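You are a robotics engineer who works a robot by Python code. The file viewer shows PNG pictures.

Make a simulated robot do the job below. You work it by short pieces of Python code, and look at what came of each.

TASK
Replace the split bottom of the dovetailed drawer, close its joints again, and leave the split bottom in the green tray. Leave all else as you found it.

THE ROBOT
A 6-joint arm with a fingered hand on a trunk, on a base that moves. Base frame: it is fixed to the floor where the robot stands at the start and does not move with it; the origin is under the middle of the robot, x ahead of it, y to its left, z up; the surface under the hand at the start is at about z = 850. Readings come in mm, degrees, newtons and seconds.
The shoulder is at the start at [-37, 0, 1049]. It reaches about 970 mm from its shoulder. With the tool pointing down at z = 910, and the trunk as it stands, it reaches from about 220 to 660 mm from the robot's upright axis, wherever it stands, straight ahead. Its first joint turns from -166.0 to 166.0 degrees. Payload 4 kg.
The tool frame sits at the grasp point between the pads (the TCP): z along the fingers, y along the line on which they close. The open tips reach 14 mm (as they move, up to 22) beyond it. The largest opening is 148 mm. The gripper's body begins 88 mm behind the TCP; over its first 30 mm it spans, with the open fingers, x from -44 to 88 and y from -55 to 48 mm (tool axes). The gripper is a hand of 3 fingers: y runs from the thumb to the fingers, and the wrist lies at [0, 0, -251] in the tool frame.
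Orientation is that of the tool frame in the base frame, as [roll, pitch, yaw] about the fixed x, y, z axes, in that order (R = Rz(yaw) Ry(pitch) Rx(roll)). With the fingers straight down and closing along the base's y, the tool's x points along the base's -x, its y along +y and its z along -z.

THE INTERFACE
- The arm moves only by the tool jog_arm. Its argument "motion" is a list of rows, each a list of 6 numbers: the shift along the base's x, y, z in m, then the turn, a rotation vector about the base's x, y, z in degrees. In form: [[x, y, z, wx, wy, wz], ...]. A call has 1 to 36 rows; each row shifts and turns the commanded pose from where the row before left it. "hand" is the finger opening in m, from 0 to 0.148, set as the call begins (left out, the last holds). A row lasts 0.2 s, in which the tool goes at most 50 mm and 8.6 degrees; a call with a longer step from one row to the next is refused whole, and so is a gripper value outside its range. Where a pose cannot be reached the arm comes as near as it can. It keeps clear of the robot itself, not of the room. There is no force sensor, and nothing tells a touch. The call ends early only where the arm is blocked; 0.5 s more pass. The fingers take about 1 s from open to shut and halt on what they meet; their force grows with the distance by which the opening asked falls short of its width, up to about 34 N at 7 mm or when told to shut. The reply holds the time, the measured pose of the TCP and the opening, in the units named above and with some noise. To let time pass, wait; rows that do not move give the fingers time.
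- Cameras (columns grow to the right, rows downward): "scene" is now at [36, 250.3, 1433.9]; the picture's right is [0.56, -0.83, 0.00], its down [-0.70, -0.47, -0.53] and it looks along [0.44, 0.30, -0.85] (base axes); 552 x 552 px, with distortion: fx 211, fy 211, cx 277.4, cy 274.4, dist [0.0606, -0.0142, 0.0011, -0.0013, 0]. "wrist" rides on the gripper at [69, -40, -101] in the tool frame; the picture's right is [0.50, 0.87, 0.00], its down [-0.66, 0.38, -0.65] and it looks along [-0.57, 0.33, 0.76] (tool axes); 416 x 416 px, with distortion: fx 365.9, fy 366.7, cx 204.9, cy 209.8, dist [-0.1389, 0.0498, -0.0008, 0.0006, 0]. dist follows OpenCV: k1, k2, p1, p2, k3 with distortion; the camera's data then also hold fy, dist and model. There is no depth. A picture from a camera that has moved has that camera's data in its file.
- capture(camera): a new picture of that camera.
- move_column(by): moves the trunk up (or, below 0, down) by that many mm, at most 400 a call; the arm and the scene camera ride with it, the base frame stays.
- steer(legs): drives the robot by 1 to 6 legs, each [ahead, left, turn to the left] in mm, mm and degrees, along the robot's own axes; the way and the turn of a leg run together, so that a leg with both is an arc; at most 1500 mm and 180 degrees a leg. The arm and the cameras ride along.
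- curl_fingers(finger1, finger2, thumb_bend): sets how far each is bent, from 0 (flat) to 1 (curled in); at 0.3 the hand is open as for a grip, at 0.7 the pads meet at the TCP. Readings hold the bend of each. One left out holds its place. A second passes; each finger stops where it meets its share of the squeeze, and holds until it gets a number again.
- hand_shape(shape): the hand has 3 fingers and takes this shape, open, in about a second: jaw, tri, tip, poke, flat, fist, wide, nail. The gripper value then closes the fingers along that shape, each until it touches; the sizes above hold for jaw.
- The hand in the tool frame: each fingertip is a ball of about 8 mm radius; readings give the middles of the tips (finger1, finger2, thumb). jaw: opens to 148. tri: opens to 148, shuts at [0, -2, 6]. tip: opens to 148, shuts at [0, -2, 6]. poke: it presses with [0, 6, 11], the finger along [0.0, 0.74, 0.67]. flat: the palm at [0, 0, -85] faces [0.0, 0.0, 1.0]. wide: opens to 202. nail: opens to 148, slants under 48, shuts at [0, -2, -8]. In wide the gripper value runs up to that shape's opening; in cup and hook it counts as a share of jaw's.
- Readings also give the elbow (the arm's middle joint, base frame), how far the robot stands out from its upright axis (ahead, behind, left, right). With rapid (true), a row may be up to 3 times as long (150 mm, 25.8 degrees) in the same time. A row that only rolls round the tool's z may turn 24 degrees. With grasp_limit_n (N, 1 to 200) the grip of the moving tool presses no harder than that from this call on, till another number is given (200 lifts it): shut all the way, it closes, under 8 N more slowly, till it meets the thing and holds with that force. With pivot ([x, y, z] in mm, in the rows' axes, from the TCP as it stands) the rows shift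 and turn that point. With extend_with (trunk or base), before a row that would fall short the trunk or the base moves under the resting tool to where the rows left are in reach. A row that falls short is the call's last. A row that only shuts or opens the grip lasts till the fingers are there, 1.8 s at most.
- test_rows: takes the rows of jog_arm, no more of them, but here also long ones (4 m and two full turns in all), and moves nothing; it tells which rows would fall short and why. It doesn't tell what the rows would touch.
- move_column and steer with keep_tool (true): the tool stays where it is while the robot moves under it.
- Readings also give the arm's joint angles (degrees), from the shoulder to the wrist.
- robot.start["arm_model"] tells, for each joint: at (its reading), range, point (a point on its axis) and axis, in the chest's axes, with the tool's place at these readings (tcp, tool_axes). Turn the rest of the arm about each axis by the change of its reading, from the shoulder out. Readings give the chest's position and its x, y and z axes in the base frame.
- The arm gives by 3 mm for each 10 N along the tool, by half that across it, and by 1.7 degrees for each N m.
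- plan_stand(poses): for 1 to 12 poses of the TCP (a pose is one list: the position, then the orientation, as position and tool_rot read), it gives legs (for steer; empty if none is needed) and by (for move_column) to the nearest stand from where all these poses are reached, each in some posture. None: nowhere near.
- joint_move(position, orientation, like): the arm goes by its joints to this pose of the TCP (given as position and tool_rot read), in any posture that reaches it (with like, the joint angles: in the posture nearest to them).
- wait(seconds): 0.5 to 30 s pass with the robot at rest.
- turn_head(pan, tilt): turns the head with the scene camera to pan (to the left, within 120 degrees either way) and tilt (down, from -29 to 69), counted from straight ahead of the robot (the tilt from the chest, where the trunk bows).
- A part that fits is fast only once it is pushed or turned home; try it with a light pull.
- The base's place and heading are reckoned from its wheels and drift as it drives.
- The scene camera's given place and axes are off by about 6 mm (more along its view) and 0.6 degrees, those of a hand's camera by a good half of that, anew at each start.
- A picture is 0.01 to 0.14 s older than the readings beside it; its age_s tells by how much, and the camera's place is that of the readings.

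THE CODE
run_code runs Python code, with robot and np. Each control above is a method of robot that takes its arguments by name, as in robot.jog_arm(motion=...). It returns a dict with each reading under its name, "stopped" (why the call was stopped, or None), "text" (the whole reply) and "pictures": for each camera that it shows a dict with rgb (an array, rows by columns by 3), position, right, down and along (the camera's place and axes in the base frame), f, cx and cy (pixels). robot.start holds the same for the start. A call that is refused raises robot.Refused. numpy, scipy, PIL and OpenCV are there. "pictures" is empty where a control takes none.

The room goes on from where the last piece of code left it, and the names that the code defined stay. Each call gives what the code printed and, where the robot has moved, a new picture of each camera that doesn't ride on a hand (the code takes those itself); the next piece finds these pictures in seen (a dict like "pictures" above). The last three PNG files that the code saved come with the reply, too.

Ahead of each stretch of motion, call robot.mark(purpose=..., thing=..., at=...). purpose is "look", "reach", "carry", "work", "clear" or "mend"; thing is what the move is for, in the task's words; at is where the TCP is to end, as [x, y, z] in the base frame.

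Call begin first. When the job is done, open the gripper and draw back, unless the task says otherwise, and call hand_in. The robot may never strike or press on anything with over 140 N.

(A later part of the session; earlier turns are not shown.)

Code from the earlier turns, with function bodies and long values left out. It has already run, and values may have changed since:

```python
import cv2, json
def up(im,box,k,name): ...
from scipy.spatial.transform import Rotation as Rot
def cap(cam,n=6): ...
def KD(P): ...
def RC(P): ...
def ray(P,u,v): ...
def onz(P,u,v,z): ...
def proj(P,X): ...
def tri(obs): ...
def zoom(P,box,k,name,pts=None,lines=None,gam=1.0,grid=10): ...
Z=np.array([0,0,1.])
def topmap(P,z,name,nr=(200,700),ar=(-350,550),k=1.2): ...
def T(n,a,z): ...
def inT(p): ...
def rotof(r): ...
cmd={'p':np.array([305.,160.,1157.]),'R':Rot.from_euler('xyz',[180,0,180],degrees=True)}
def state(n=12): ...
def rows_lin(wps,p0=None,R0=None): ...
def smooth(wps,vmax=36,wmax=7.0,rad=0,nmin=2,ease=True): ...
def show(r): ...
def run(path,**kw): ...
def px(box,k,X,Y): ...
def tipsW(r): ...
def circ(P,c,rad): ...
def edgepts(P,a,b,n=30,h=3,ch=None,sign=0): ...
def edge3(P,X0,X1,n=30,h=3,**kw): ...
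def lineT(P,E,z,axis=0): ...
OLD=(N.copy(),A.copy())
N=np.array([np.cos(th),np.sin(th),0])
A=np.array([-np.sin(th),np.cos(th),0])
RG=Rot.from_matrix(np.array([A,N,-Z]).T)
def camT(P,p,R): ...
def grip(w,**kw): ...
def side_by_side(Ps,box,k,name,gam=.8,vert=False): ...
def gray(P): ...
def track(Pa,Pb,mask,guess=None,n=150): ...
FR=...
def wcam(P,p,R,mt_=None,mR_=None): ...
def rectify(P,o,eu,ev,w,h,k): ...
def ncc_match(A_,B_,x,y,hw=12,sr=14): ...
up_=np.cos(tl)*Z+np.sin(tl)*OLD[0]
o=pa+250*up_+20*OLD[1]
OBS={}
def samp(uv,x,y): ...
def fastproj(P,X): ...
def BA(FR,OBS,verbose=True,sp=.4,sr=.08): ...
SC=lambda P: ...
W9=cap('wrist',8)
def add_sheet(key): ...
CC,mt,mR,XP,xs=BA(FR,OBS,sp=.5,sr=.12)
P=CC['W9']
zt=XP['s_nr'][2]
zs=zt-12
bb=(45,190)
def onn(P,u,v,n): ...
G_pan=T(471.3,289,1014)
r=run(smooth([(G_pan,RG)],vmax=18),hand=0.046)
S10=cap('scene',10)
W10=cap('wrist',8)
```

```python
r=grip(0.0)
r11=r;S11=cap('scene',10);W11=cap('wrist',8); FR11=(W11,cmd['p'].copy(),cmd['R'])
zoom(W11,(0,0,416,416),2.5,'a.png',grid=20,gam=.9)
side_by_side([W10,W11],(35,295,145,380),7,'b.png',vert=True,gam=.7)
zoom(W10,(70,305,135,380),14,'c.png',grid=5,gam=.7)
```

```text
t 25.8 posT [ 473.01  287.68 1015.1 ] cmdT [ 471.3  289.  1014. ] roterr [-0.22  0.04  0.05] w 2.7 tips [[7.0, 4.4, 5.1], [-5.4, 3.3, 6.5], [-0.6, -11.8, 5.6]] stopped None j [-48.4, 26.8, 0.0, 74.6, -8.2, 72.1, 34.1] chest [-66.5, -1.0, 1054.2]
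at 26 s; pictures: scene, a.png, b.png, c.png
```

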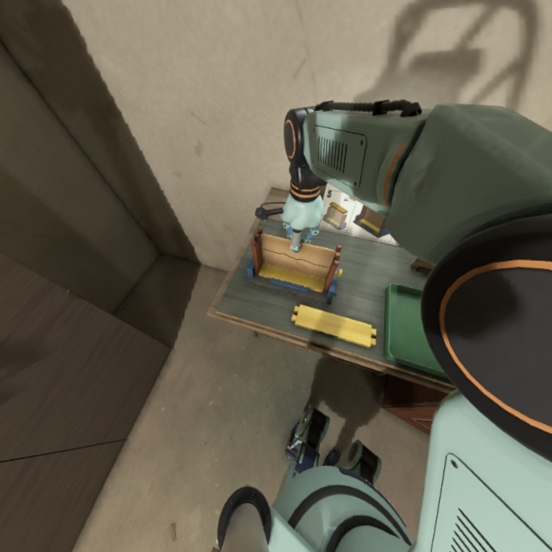

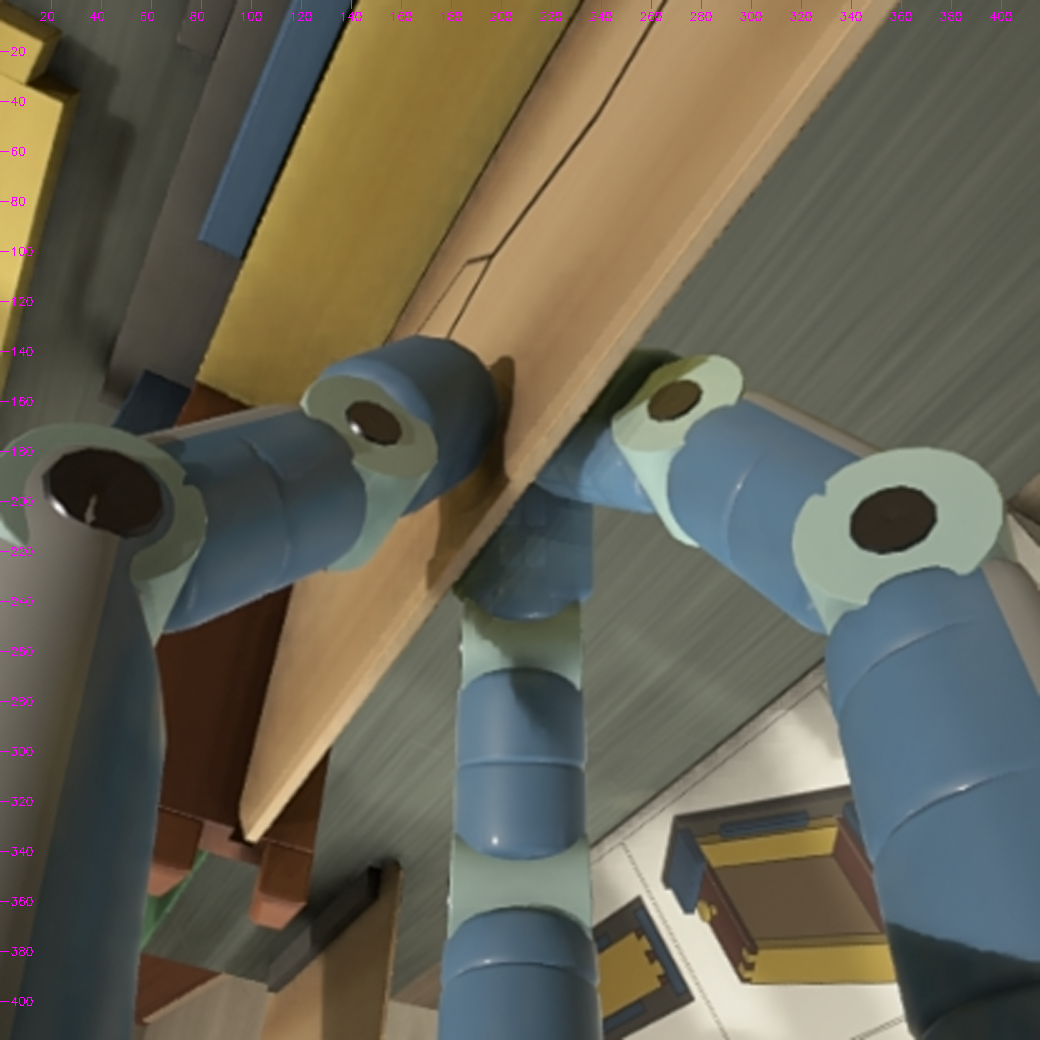

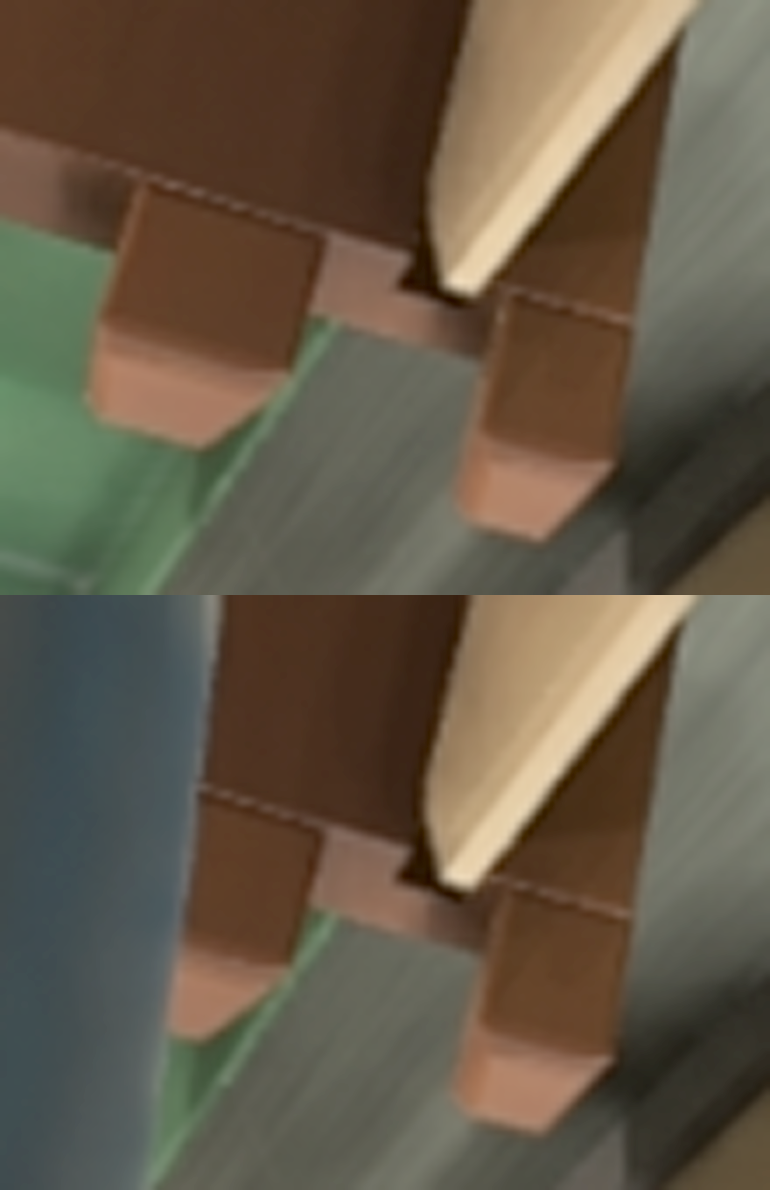

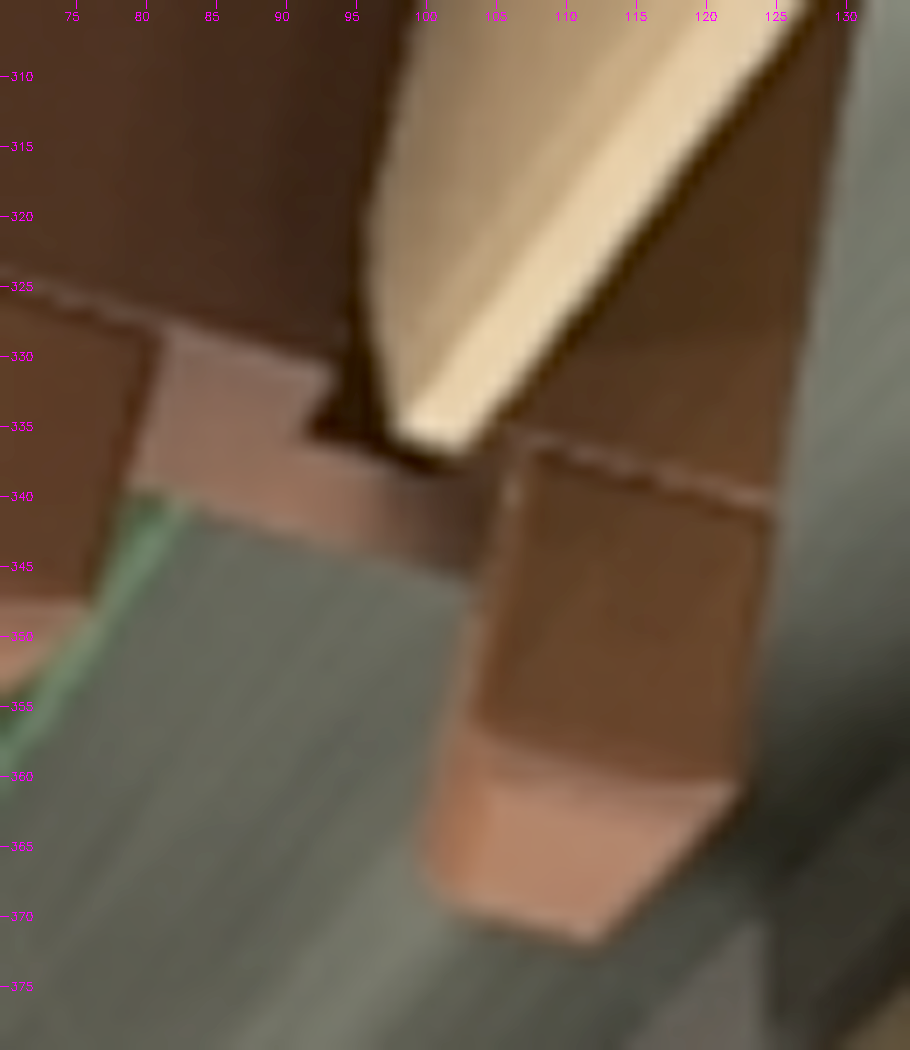

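```python
robot.mark(purpose='work',thing='split bottom',at=[float(x) for x in G_pan+150*Z])
r=run([(G_pan+dz*Z,RG) for dz in (2,6,12,19,25)])
r12=r;S12=cap('scene',10);W12=cap('wrist',8); FR12=(W12,cmd['p'].copy(),cmd['R'])
zoom(W12,(0,0,416,416),2.5,'a.png',grid=20,gam=.9)
side_by_side([S11,S12],(240,215,355,305),7,'b.png',vert=True)
```

```text
t 27.2 posT [ 472.3  288.1 1039. ] cmdT [ 471.3  289.  1039. ] roterr [-0.22  0.04  0.05] w 4.5 tips [[5.0, 2.5, 3.9], [-4.1, 3.4, 5.3], [-0.3, -9.4, 5.3]] stopped None j [-48.7, 26.0, 0.0, 71.7, -8.1, 75.8, 34.0] chest [-66.5, -1.0, 1054.2]
at 27 s; pictures: scene, a.png, b.png
```

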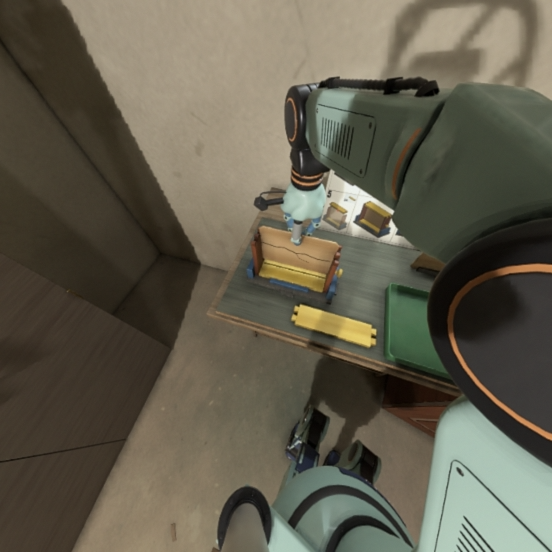

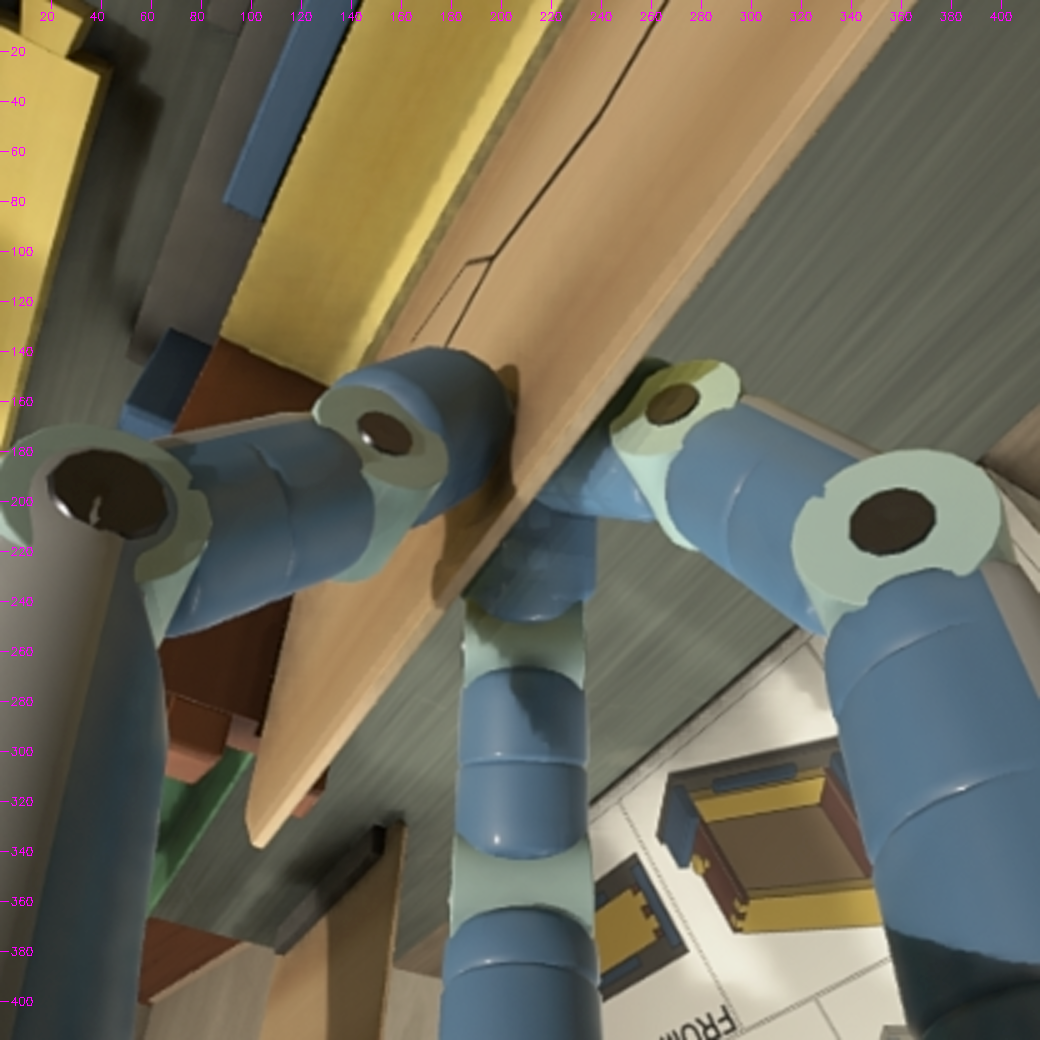

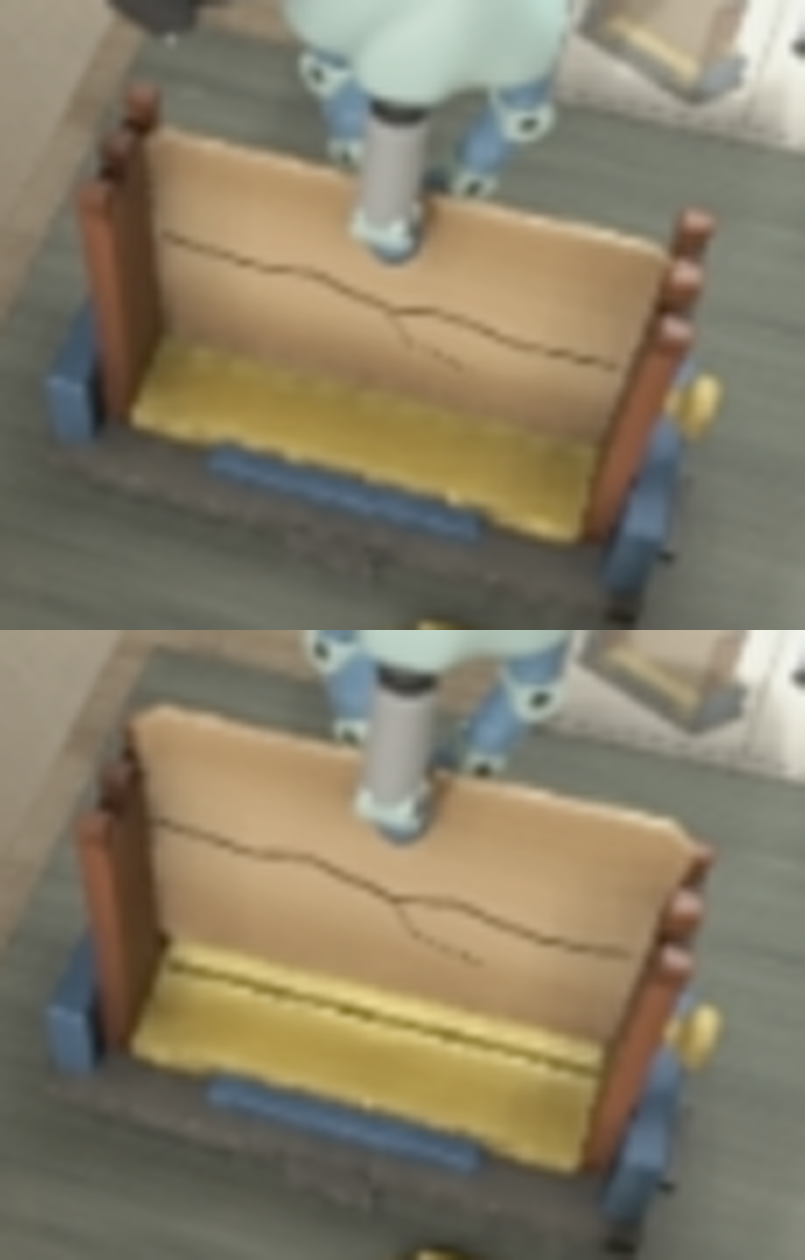

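```python
r=run(smooth([(G_pan+128*Z,RG)],vmax=16))
r13=r;S13=cap('scene',10);W13=cap('wrist',8); FR13=(W13,cmd['p'].copy(),cmd['R'])
zoom(W13,(0,0,416,416),2.5,'a.png',grid=20,gam=.9)
zoom(S13,(240,160,370,310),7,'b.png')
```

```text
t 29.4 posT [ 473.14  288.47 1142.9 ] cmdT [ 471.3  289.  1142. ] roterr [-0.22  0.04  0.05] w 4.5 tips [[5.0, 2.5, 3.9], [-4.1, 3.4, 5.3], [-0.3, -9.4, 5.3]] stopped None j [-50.2, 26.1, 0.0, 54.7, -8.0, 92.7, 33.0] chest [-66.5, -1.0, 1054.2]
at 29 s; pictures: scene, a.png, b.png
```

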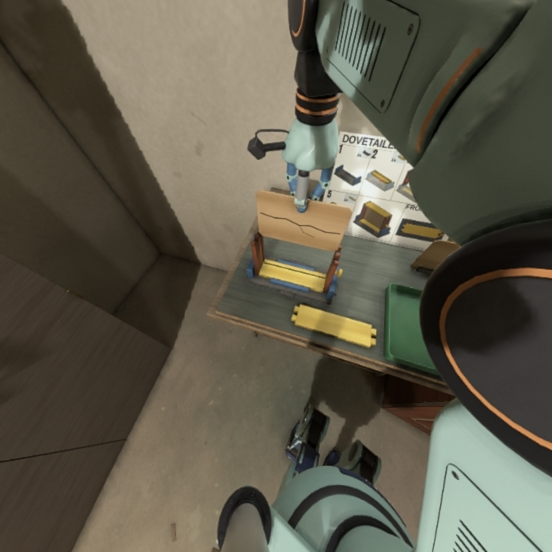

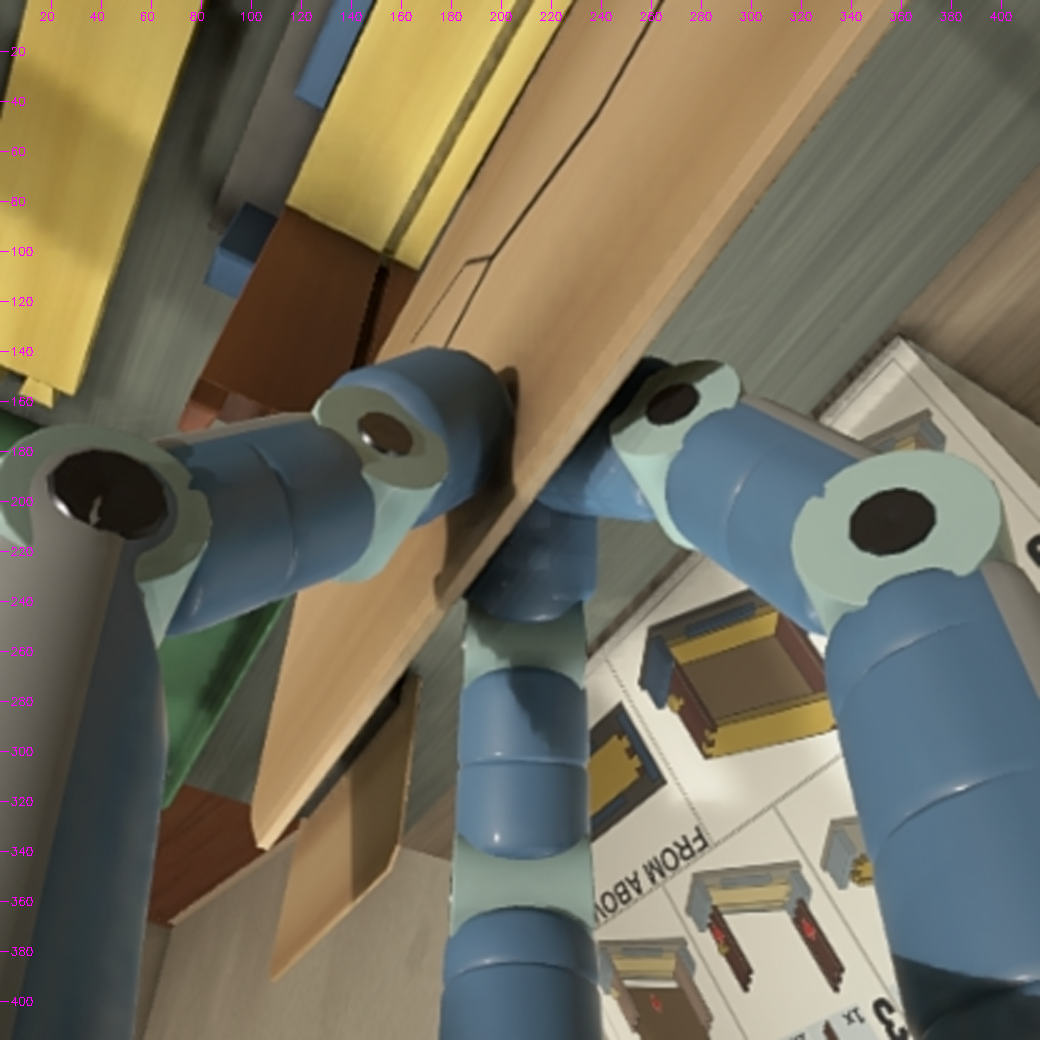

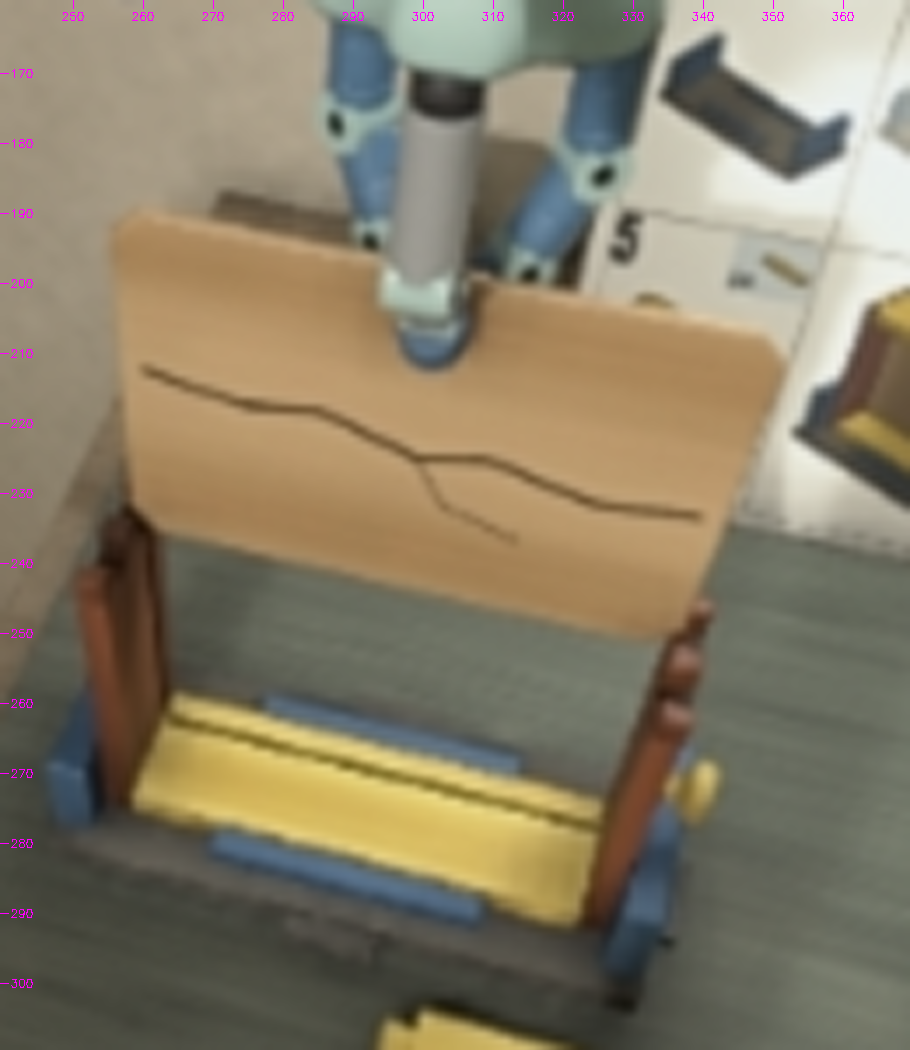

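```python
HC=wcam(W13,np.zeros(3),Rot.identity())   # camera in the tool frame
def onx(P,u,v,x,ax=0):
    d=ray(P,u,v); return P['position']+d*(x-P['position'][ax])/d[ax]
for n,q in dict(pip=(42,197),dip=(153,172),pip_out=(30,169),pip_out2=(-3,195),dip_out=(125,165),dip_out2=(137,150),mid_back=(90,169)).items():
    print(n,onx(HC,*q,9),onx(HC,*q,11))
for n,q in dict(tip_low=(175,138),tip_in=(205,168)).items(): print(n,onx(HC,*q,0))
print('W10'); 
for n,q in dict(dip=(90,145),pip_in=(13,195)).items(): print(n,onx(HC,*q,10))
print('W4',onx(HC,40,126,10))
def tilt(phi,R=None): return Rot.from_rotvec(-A*phi,degrees=True)*(RG if R is None else R)
print(inT(tilt(60).apply([0,0,1])),inT(tilt(60).apply([0,1,0])))
for phi in (45,55,60,65,70):
    Rr=tilt(phi); edge=T(488,-115,879); p=edge-Rr.apply([0,-5,121])
    t=robot.test_rows(motion=rows_lin([(G_pan+160*Z,RG),(T(420,0,1100),tilt(15)),(p+50*Z,Rr),(p,Rr),(p-20*N-25*Z,Rr)]))
    print(phi,inT(p),t['text'].split('\n')[0])
```

```text
pip [  9.   -44.5  -43.32] [ 11.   -44.3  -45.31]
dip [  9.   -21.99 -18.8 ] [ 11.   -22.58 -21.65]
pip_out [  9.   -49.45 -36.82] [ 11.   -49.08 -39.04]
pip_out2 [  9.   -52.2  -47.42] [ 11.   -51.73 -49.26]
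dip_out [  9.   -29.82 -21.16] [ 11.   -30.14 -23.93]
dip_out2 [  9.   -27.78 -12.23] [ 11.   -28.17 -15.31]
mid_back [  9.   -37.65 -28.53] [ 11.   -37.7  -31.04]
tip_low [  0.   -13.36  20.14]
tip_in [ 0.   -0.31  9.95]
W10
dip [ 10.   -39.96 -20.84]
pip_in [ 10.   -49.45 -46.79]
W4 [ 10.   -52.66 -22.2 ]
[ 0.87 -0.   -0.5 ] [0.5  0.   0.87]
45 [ 405.98 -115.    968.1 ] every row is in reach
55 [ 391.75 -115.    952.5 ] would fall short: row 3, 4, 5 (row 3: joint 3 at its end (1 is at the shoulder); short by 5.0 mm and 1.0 degrees; the last pose is in reach with the trunk moved by -150.0 mm; with extend_with the robot looks for a place from which the rows are in reach)
60 [ 385.71 -115.    943.83] would fall short: row 3, 4, 5 (row 3: joint 3 at its end (1 is at the shoulder); short by 27.0 mm and 8.0 degrees; the last pose is in reach with the trunk moved by -200.0 mm; with extend_with the robot looks for a place from which the rows are in reach)
65 [ 380.45 -115.    934.67] would fall short: row 3, 4, 5 (row 3: joint 3 at its end (1 is at the shoulder); short by 45.0 mm and 13.0 degrees; no clear posture reaches the last pose from here; it does with the base -71.0 mm ahead and 71.0 to the left; it does with the tool turned by [-8.0, 29.0, 0.0] degrees about the base axes; with extend_with the robot looks for a place from which the rows are in reach)
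70 [ 376.01 -115.    925.08] would fall short: row 3, 4, 5 (row 3: joint 3 at its end (1 is at the shoulder); short by 61.0 mm and 19.0 degrees; no clear posture reaches the last pose from here; it does with the base -71.0 mm ahead and 71.0 to the left; it does with the tool turned by [1.0, 22.0, 20.0] degrees about the base axes; with extend_with the robot looks for a place from which the rows are in reach)
at 29 s; pictures: scene
```

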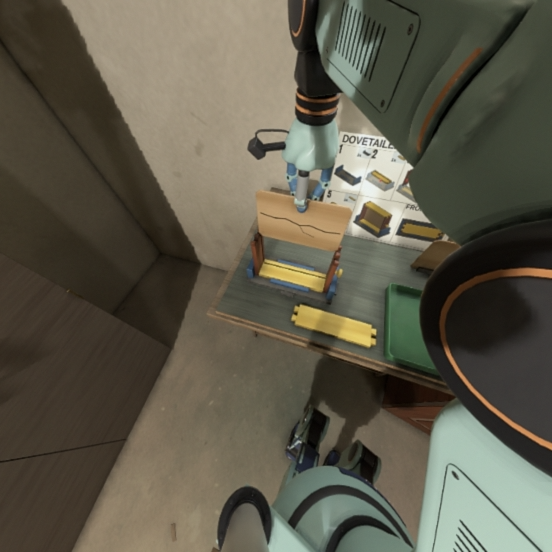

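```python
P=CC['W0']
print('far wall foot',[inT(onz(P,*px((0,0),6,*q),878)) for q in [(170,735),(660,826)]])
print('far rim',[inT(onz(P,*px((0,0),6,*q),908)) for q in [(0,793),(690,924)]])
print('left rim',[inT(onz(P,*px((0,0),6,*q),908)) for q in [(868,0),(748,860)]])
print('far rim W9',[inT(onz(CC['W9'],*q,908)) for q in [(107,276),(58,355)]],'right rim',inT(onz(CC['W9'],2,343,908)))
# in-hand length below the TCP
print('top edge z tool',onx(HC,101,338,-3,1),'lower edge',onx(HC,226,0,-3.5,1),onx(HC,150,143,-3.5,1))
R45=tilt(45); edge=T(488,-120,879.5); P_lean=edge-R45.apply([0,-5,121.5])
pth=[(G_pan+dz*Z,RG) for dz in (133,142,152)]
sv=cmd['p'].copy(); cmd['p']=pth[-1][0]
pth+=smooth([(T(470,280,1180),RG),(T(445,30,1172),tilt(6)),(T(412,-120,1060),tilt(33)),(P_lean+22*Z,R45)],vmax=36,wmax=6,rad=50)
cmd['p']=sv
for p,R in pth: print(inT(p),'lower edge',inT(p+R.apply([0,-3,121.5])))
print(robot.test_rows(motion=rows_lin(pth+[(P_lean,R45),(P_lean-14*Z,R45),(P_lean-14*Z-14*N,R45),(P_lean+40*Z-10*N,tilt(38))]))['text'])
```

```text
far wall foot [array([ 504.24, -105.71,  878.  ]), array([502.94,  -8.08, 878.  ])]
far rim [array([ 504.63, -126.68,  908.  ]), array([503.89,   3.79, 908.  ])]
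left rim [array([338.04,  12.98, 908.  ]), array([487.41,  13.05, 908.  ])]
far rim W9 [array([503.32,  -1.04, 908.  ]), array([ 503.55, -242.66,  908.  ])] right rim [ 415.23 -257.81  908.  ]
top edge z tool [-91.27  -3.   -15.23] lower edge [ 31.87  -3.5  156.27] [-74.55  -3.5  132.33]
[ 471.3  289.  1147. ] lower edge [ 468.3  289.  1025.5]
[ 471.3  289.  1156. ] lower edge [ 468.3  289.  1034.5]
[ 471.3  289.  1166. ] lower edge [ 468.3  289.  1044.5]
[ 470.23  280.02 1171.81] lower edge [ 467.49  280.02 1050.3 ]
[ 467.97  259.39 1178.32] lower edge [ 466.05  259.39 1056.8 ]
[ 464.5   225.02 1178.24] lower edge [ 464.3   225.02 1056.7 ]
[ 461.01  190.1  1177.12] lower edge [ 462.59  190.1  1055.6 ]
[ 457.52  155.19 1176.01] lower edge [ 460.87  155.19 1054.52]
[ 454.03  120.27 1174.89] lower edge [ 459.16  120.27 1053.46]
[ 450.54   85.35 1173.77] lower edge [ 457.44   85.35 1052.43]
[ 446.96   50.67 1172.02] lower edge [ 455.92   50.67 1050.81]
[ 442.3    18.97 1162.17] lower edge [ 456.95   18.97 1041.51]
[ 436.38   -9.2  1142.73] lower edge [ 460.9    -9.2  1023.69]
[ 430.28  -36.9  1122.05] lower edge [ 465.06  -36.9  1005.59]
[ 424.19  -64.61 1101.36] lower edge [468.96 -64.61 988.37]
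[ 418.1   -92.25 1080.64] lower edge [472.53 -92.25 971.97]
[ 412.63 -114.09 1057.21] lower edge [ 476.63 -114.09  953.88]
[ 408.89 -119.93 1026.27] lower edge [ 482.79 -119.93  929.78]
[ 406.71 -120.   1002.73] lower edge [ 487.3  -120.    911.76]
[ 405.62 -120.    990.95] lower edge [ 489.41 -120.    902.91]
every row is in reach
fingertips at the last pose, as now bent (base frame): [[418.0, 2.0, 1008.0], [421.0, -6.0, 1007.0], [410.0, -5.0, 999.0]]
at 29 s; pictures: scene
```

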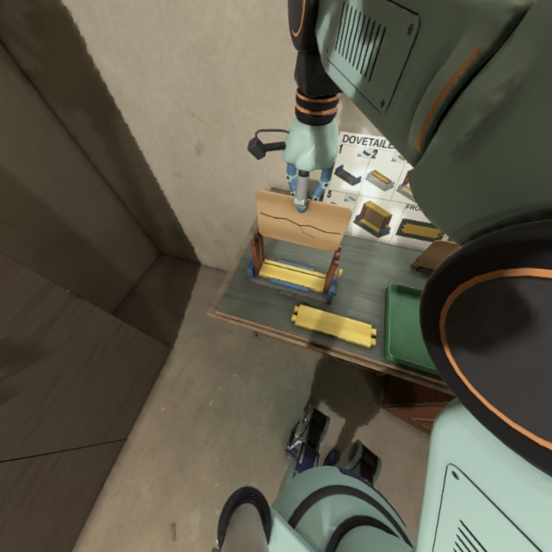

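```python
edge=T(492,-122,879.5); P_lean=edge-R45.apply([0,-5,121.5])
robot.mark(purpose='carry',thing='split bottom',at=[float(x) for x in P_lean])
pth=[(G_pan+dz*Z,RG) for dz in (133,142,152)]
sv=cmd['p'].copy(); cmd['p']=pth[-1][0]
pth+=smooth([(T(470,280,1182),RG),(T(445,30,1172),tilt(6)),(T(414,-122,1060),tilt(33)),(P_lean+16*Z-2*N,R45)],vmax=36,wmax=6,rad=50)
cmd['p']=sv
r=run(pth)
r14=r;S14=cap('scene',10);W14=cap('wrist',8); FR14=(W14,cmd['p'].copy(),cmd['R'])
zoom(W14,(0,0,416,416),2.5,'a.png',grid=20,gam=.9)
zoom(S14,(350,230,552,430),5,'b.png')
```

```text
t 34.1 posT [ 407.57 -122.59  985.4 ] cmdT [ 407.62 -122.    984.95] roterr [ 0.   -0.    0.05] w 4.6 tips [[5.0, 2.5, 3.9], [-4.1, 3.4, 5.3], [0.2, -10.2, 4.1]] stopped None j [11.2, -6.1, 0.0, 140.0, 105.8, 21.4, -125.7] chest [-66.6, -1.0, 1054.2]
at 34 s; pictures: scene, a.png, b.png
```

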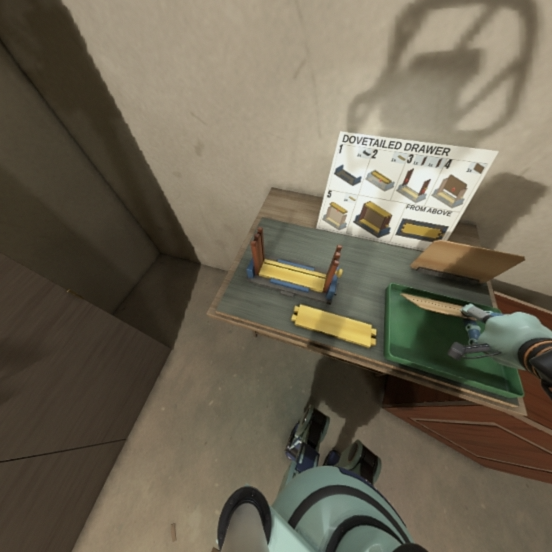

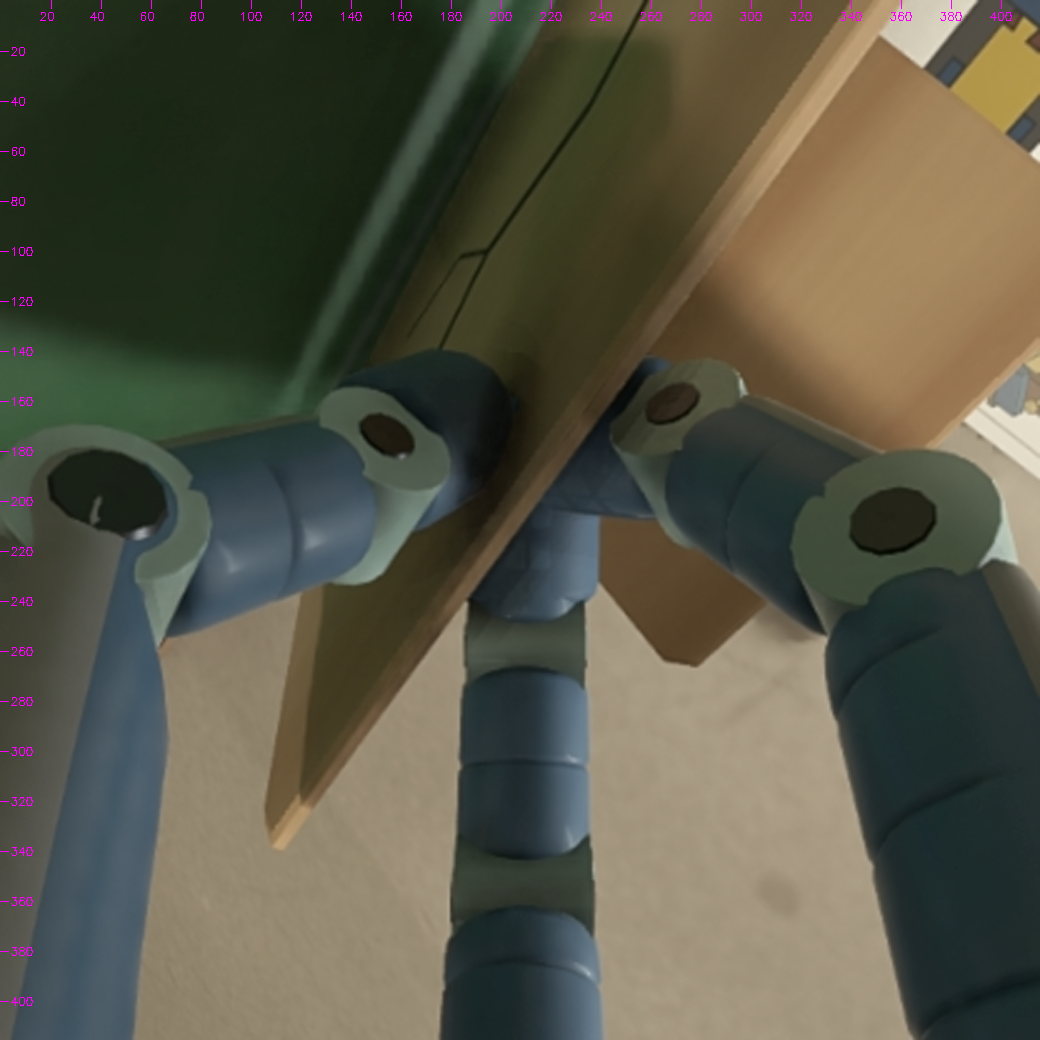

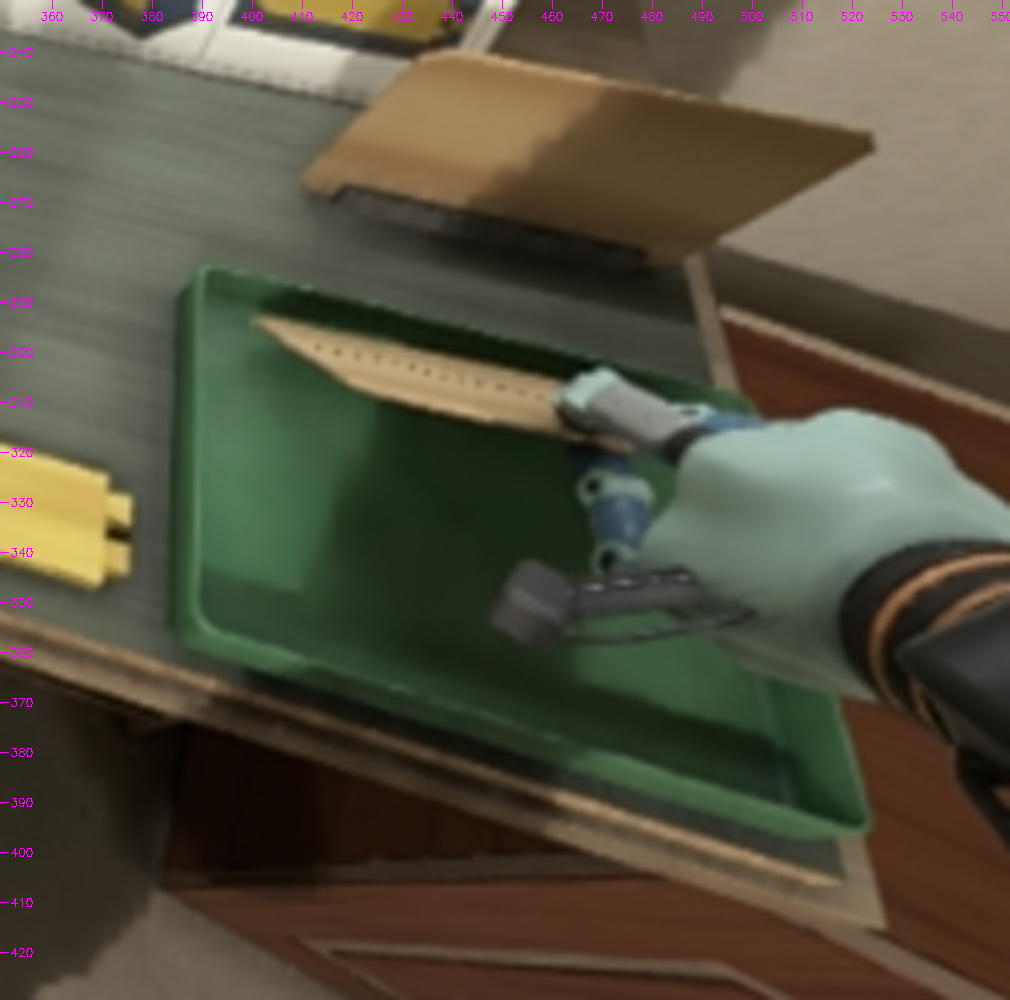

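```python
r=run([(P_lean+dz*Z+dn*N,R45) for dz,dn in ((11,-1),(5,0.5),(1.5,1.5),(0,2))])
robot.mark(purpose='clear',thing='split bottom',at=[float(x) for x in P_lean-14*Z-10*N])
r=run([(P_lean+dz*Z+dn*N,R45) for dz,dn in ((-2,2),(-5,2),(-8,2),(-11,1),(-13,-1),(-14,-4),(-14,-8),(-14,-10))],hand=0.140)
r15=r;S15=cap('scene',10);W15=cap('wrist',8); FR15=(W15,cmd['p'].copy(),cmd['R'])
zoom(W15,(0,0,416,416),2.5,'a.png',grid=20,gam=.8)
zoom(S15,(350,230,552,430),5,'b.png')
```

```text
t 35.2 posT [ 413.36 -122.41  969.4 ] cmdT [ 411.62 -122.    968.95] roterr [ 0.   -0.    0.15] w 4.6 tips [[5.0, 2.5, 3.9], [-4.1, 3.4, 5.3], [0.2, -10.2, 4.1]] stopped None j [10.7, -3.1, 0.0, 140.0, 113.4, 22.1, -133.6] chest [-66.5, -1.0, 1054.2]
t 37.2 posT [ 401.57 -122.81  954.6 ] cmdT [ 399.62 -122.    954.95] roterr [ 0.03 -0.1   0.15] w 139.9 tips [[67.5, 39.1, 6.4], [-66.9, 39.8, 5.8], [0.0, -78.0, 5.9]] stopped None j [11.7, -2.2, 0.0, 142.6, 119.4, 24.3, -140.9] chest [-66.5, -1.0, 1054.2]
at 37 s; pictures: scene, a.png, b.png
```

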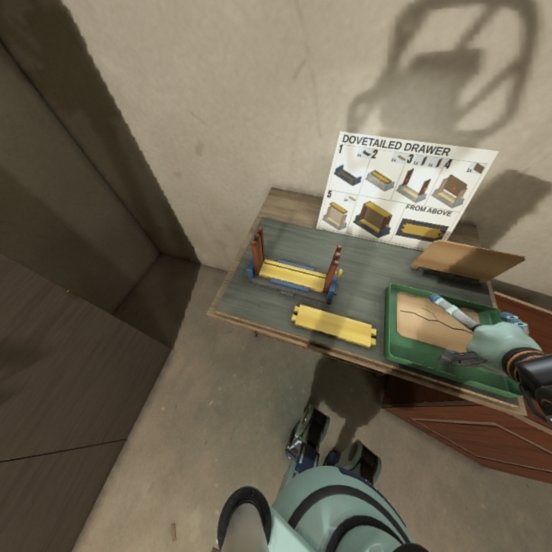

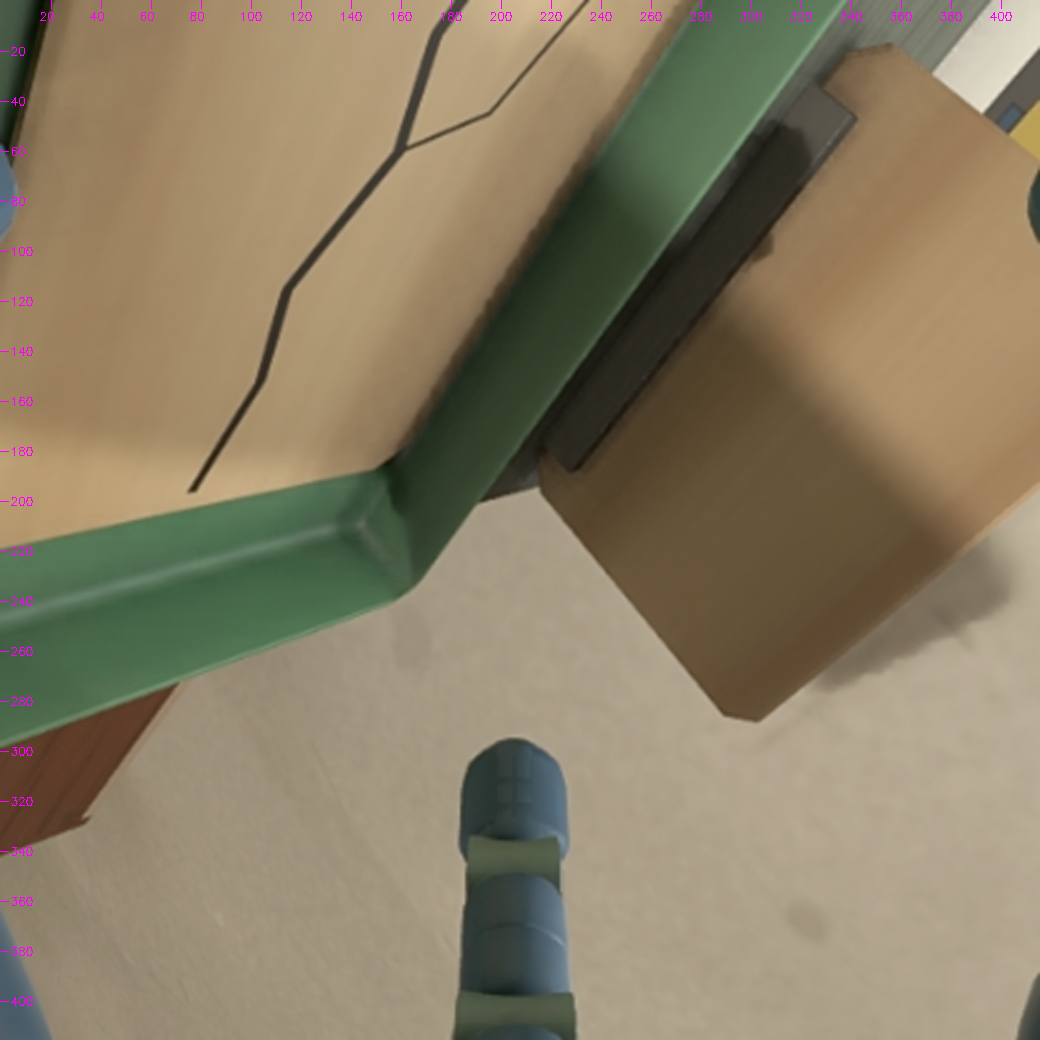

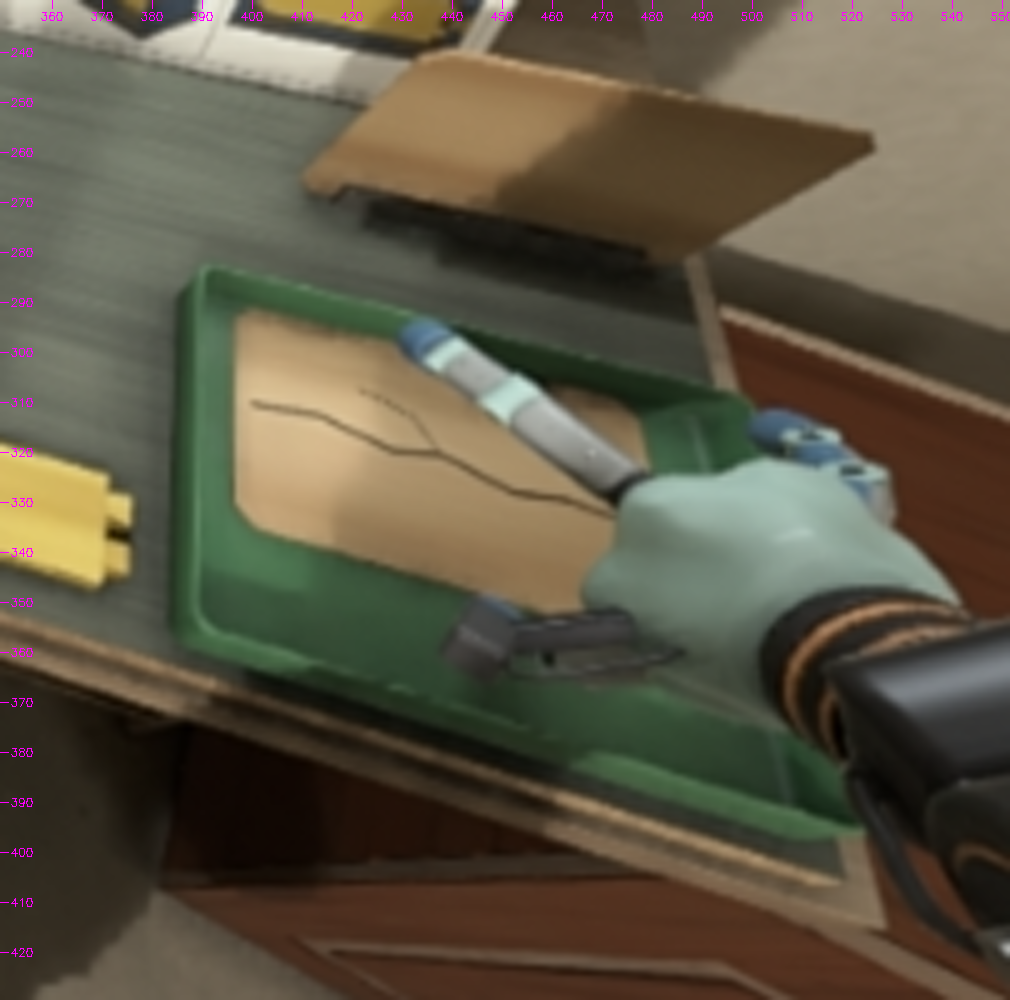

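```python
FR['W13']=FR13; FR['W15']=FR15
print(add_sheet('W13'),add_sheet('W10'))
zoom(W15,(200,150,330,300),7,'a.png',grid=5,gam=.8)
zoom(W15,(305,0,416,75),9,'b.png',grid=5,gam=.8)
zoom(W13,(95,255,180,400),7,'c.png',grid=5,gam=.8)
```

```text
21 23
at 37 s; pictures: a.png, b.png, c.png
```

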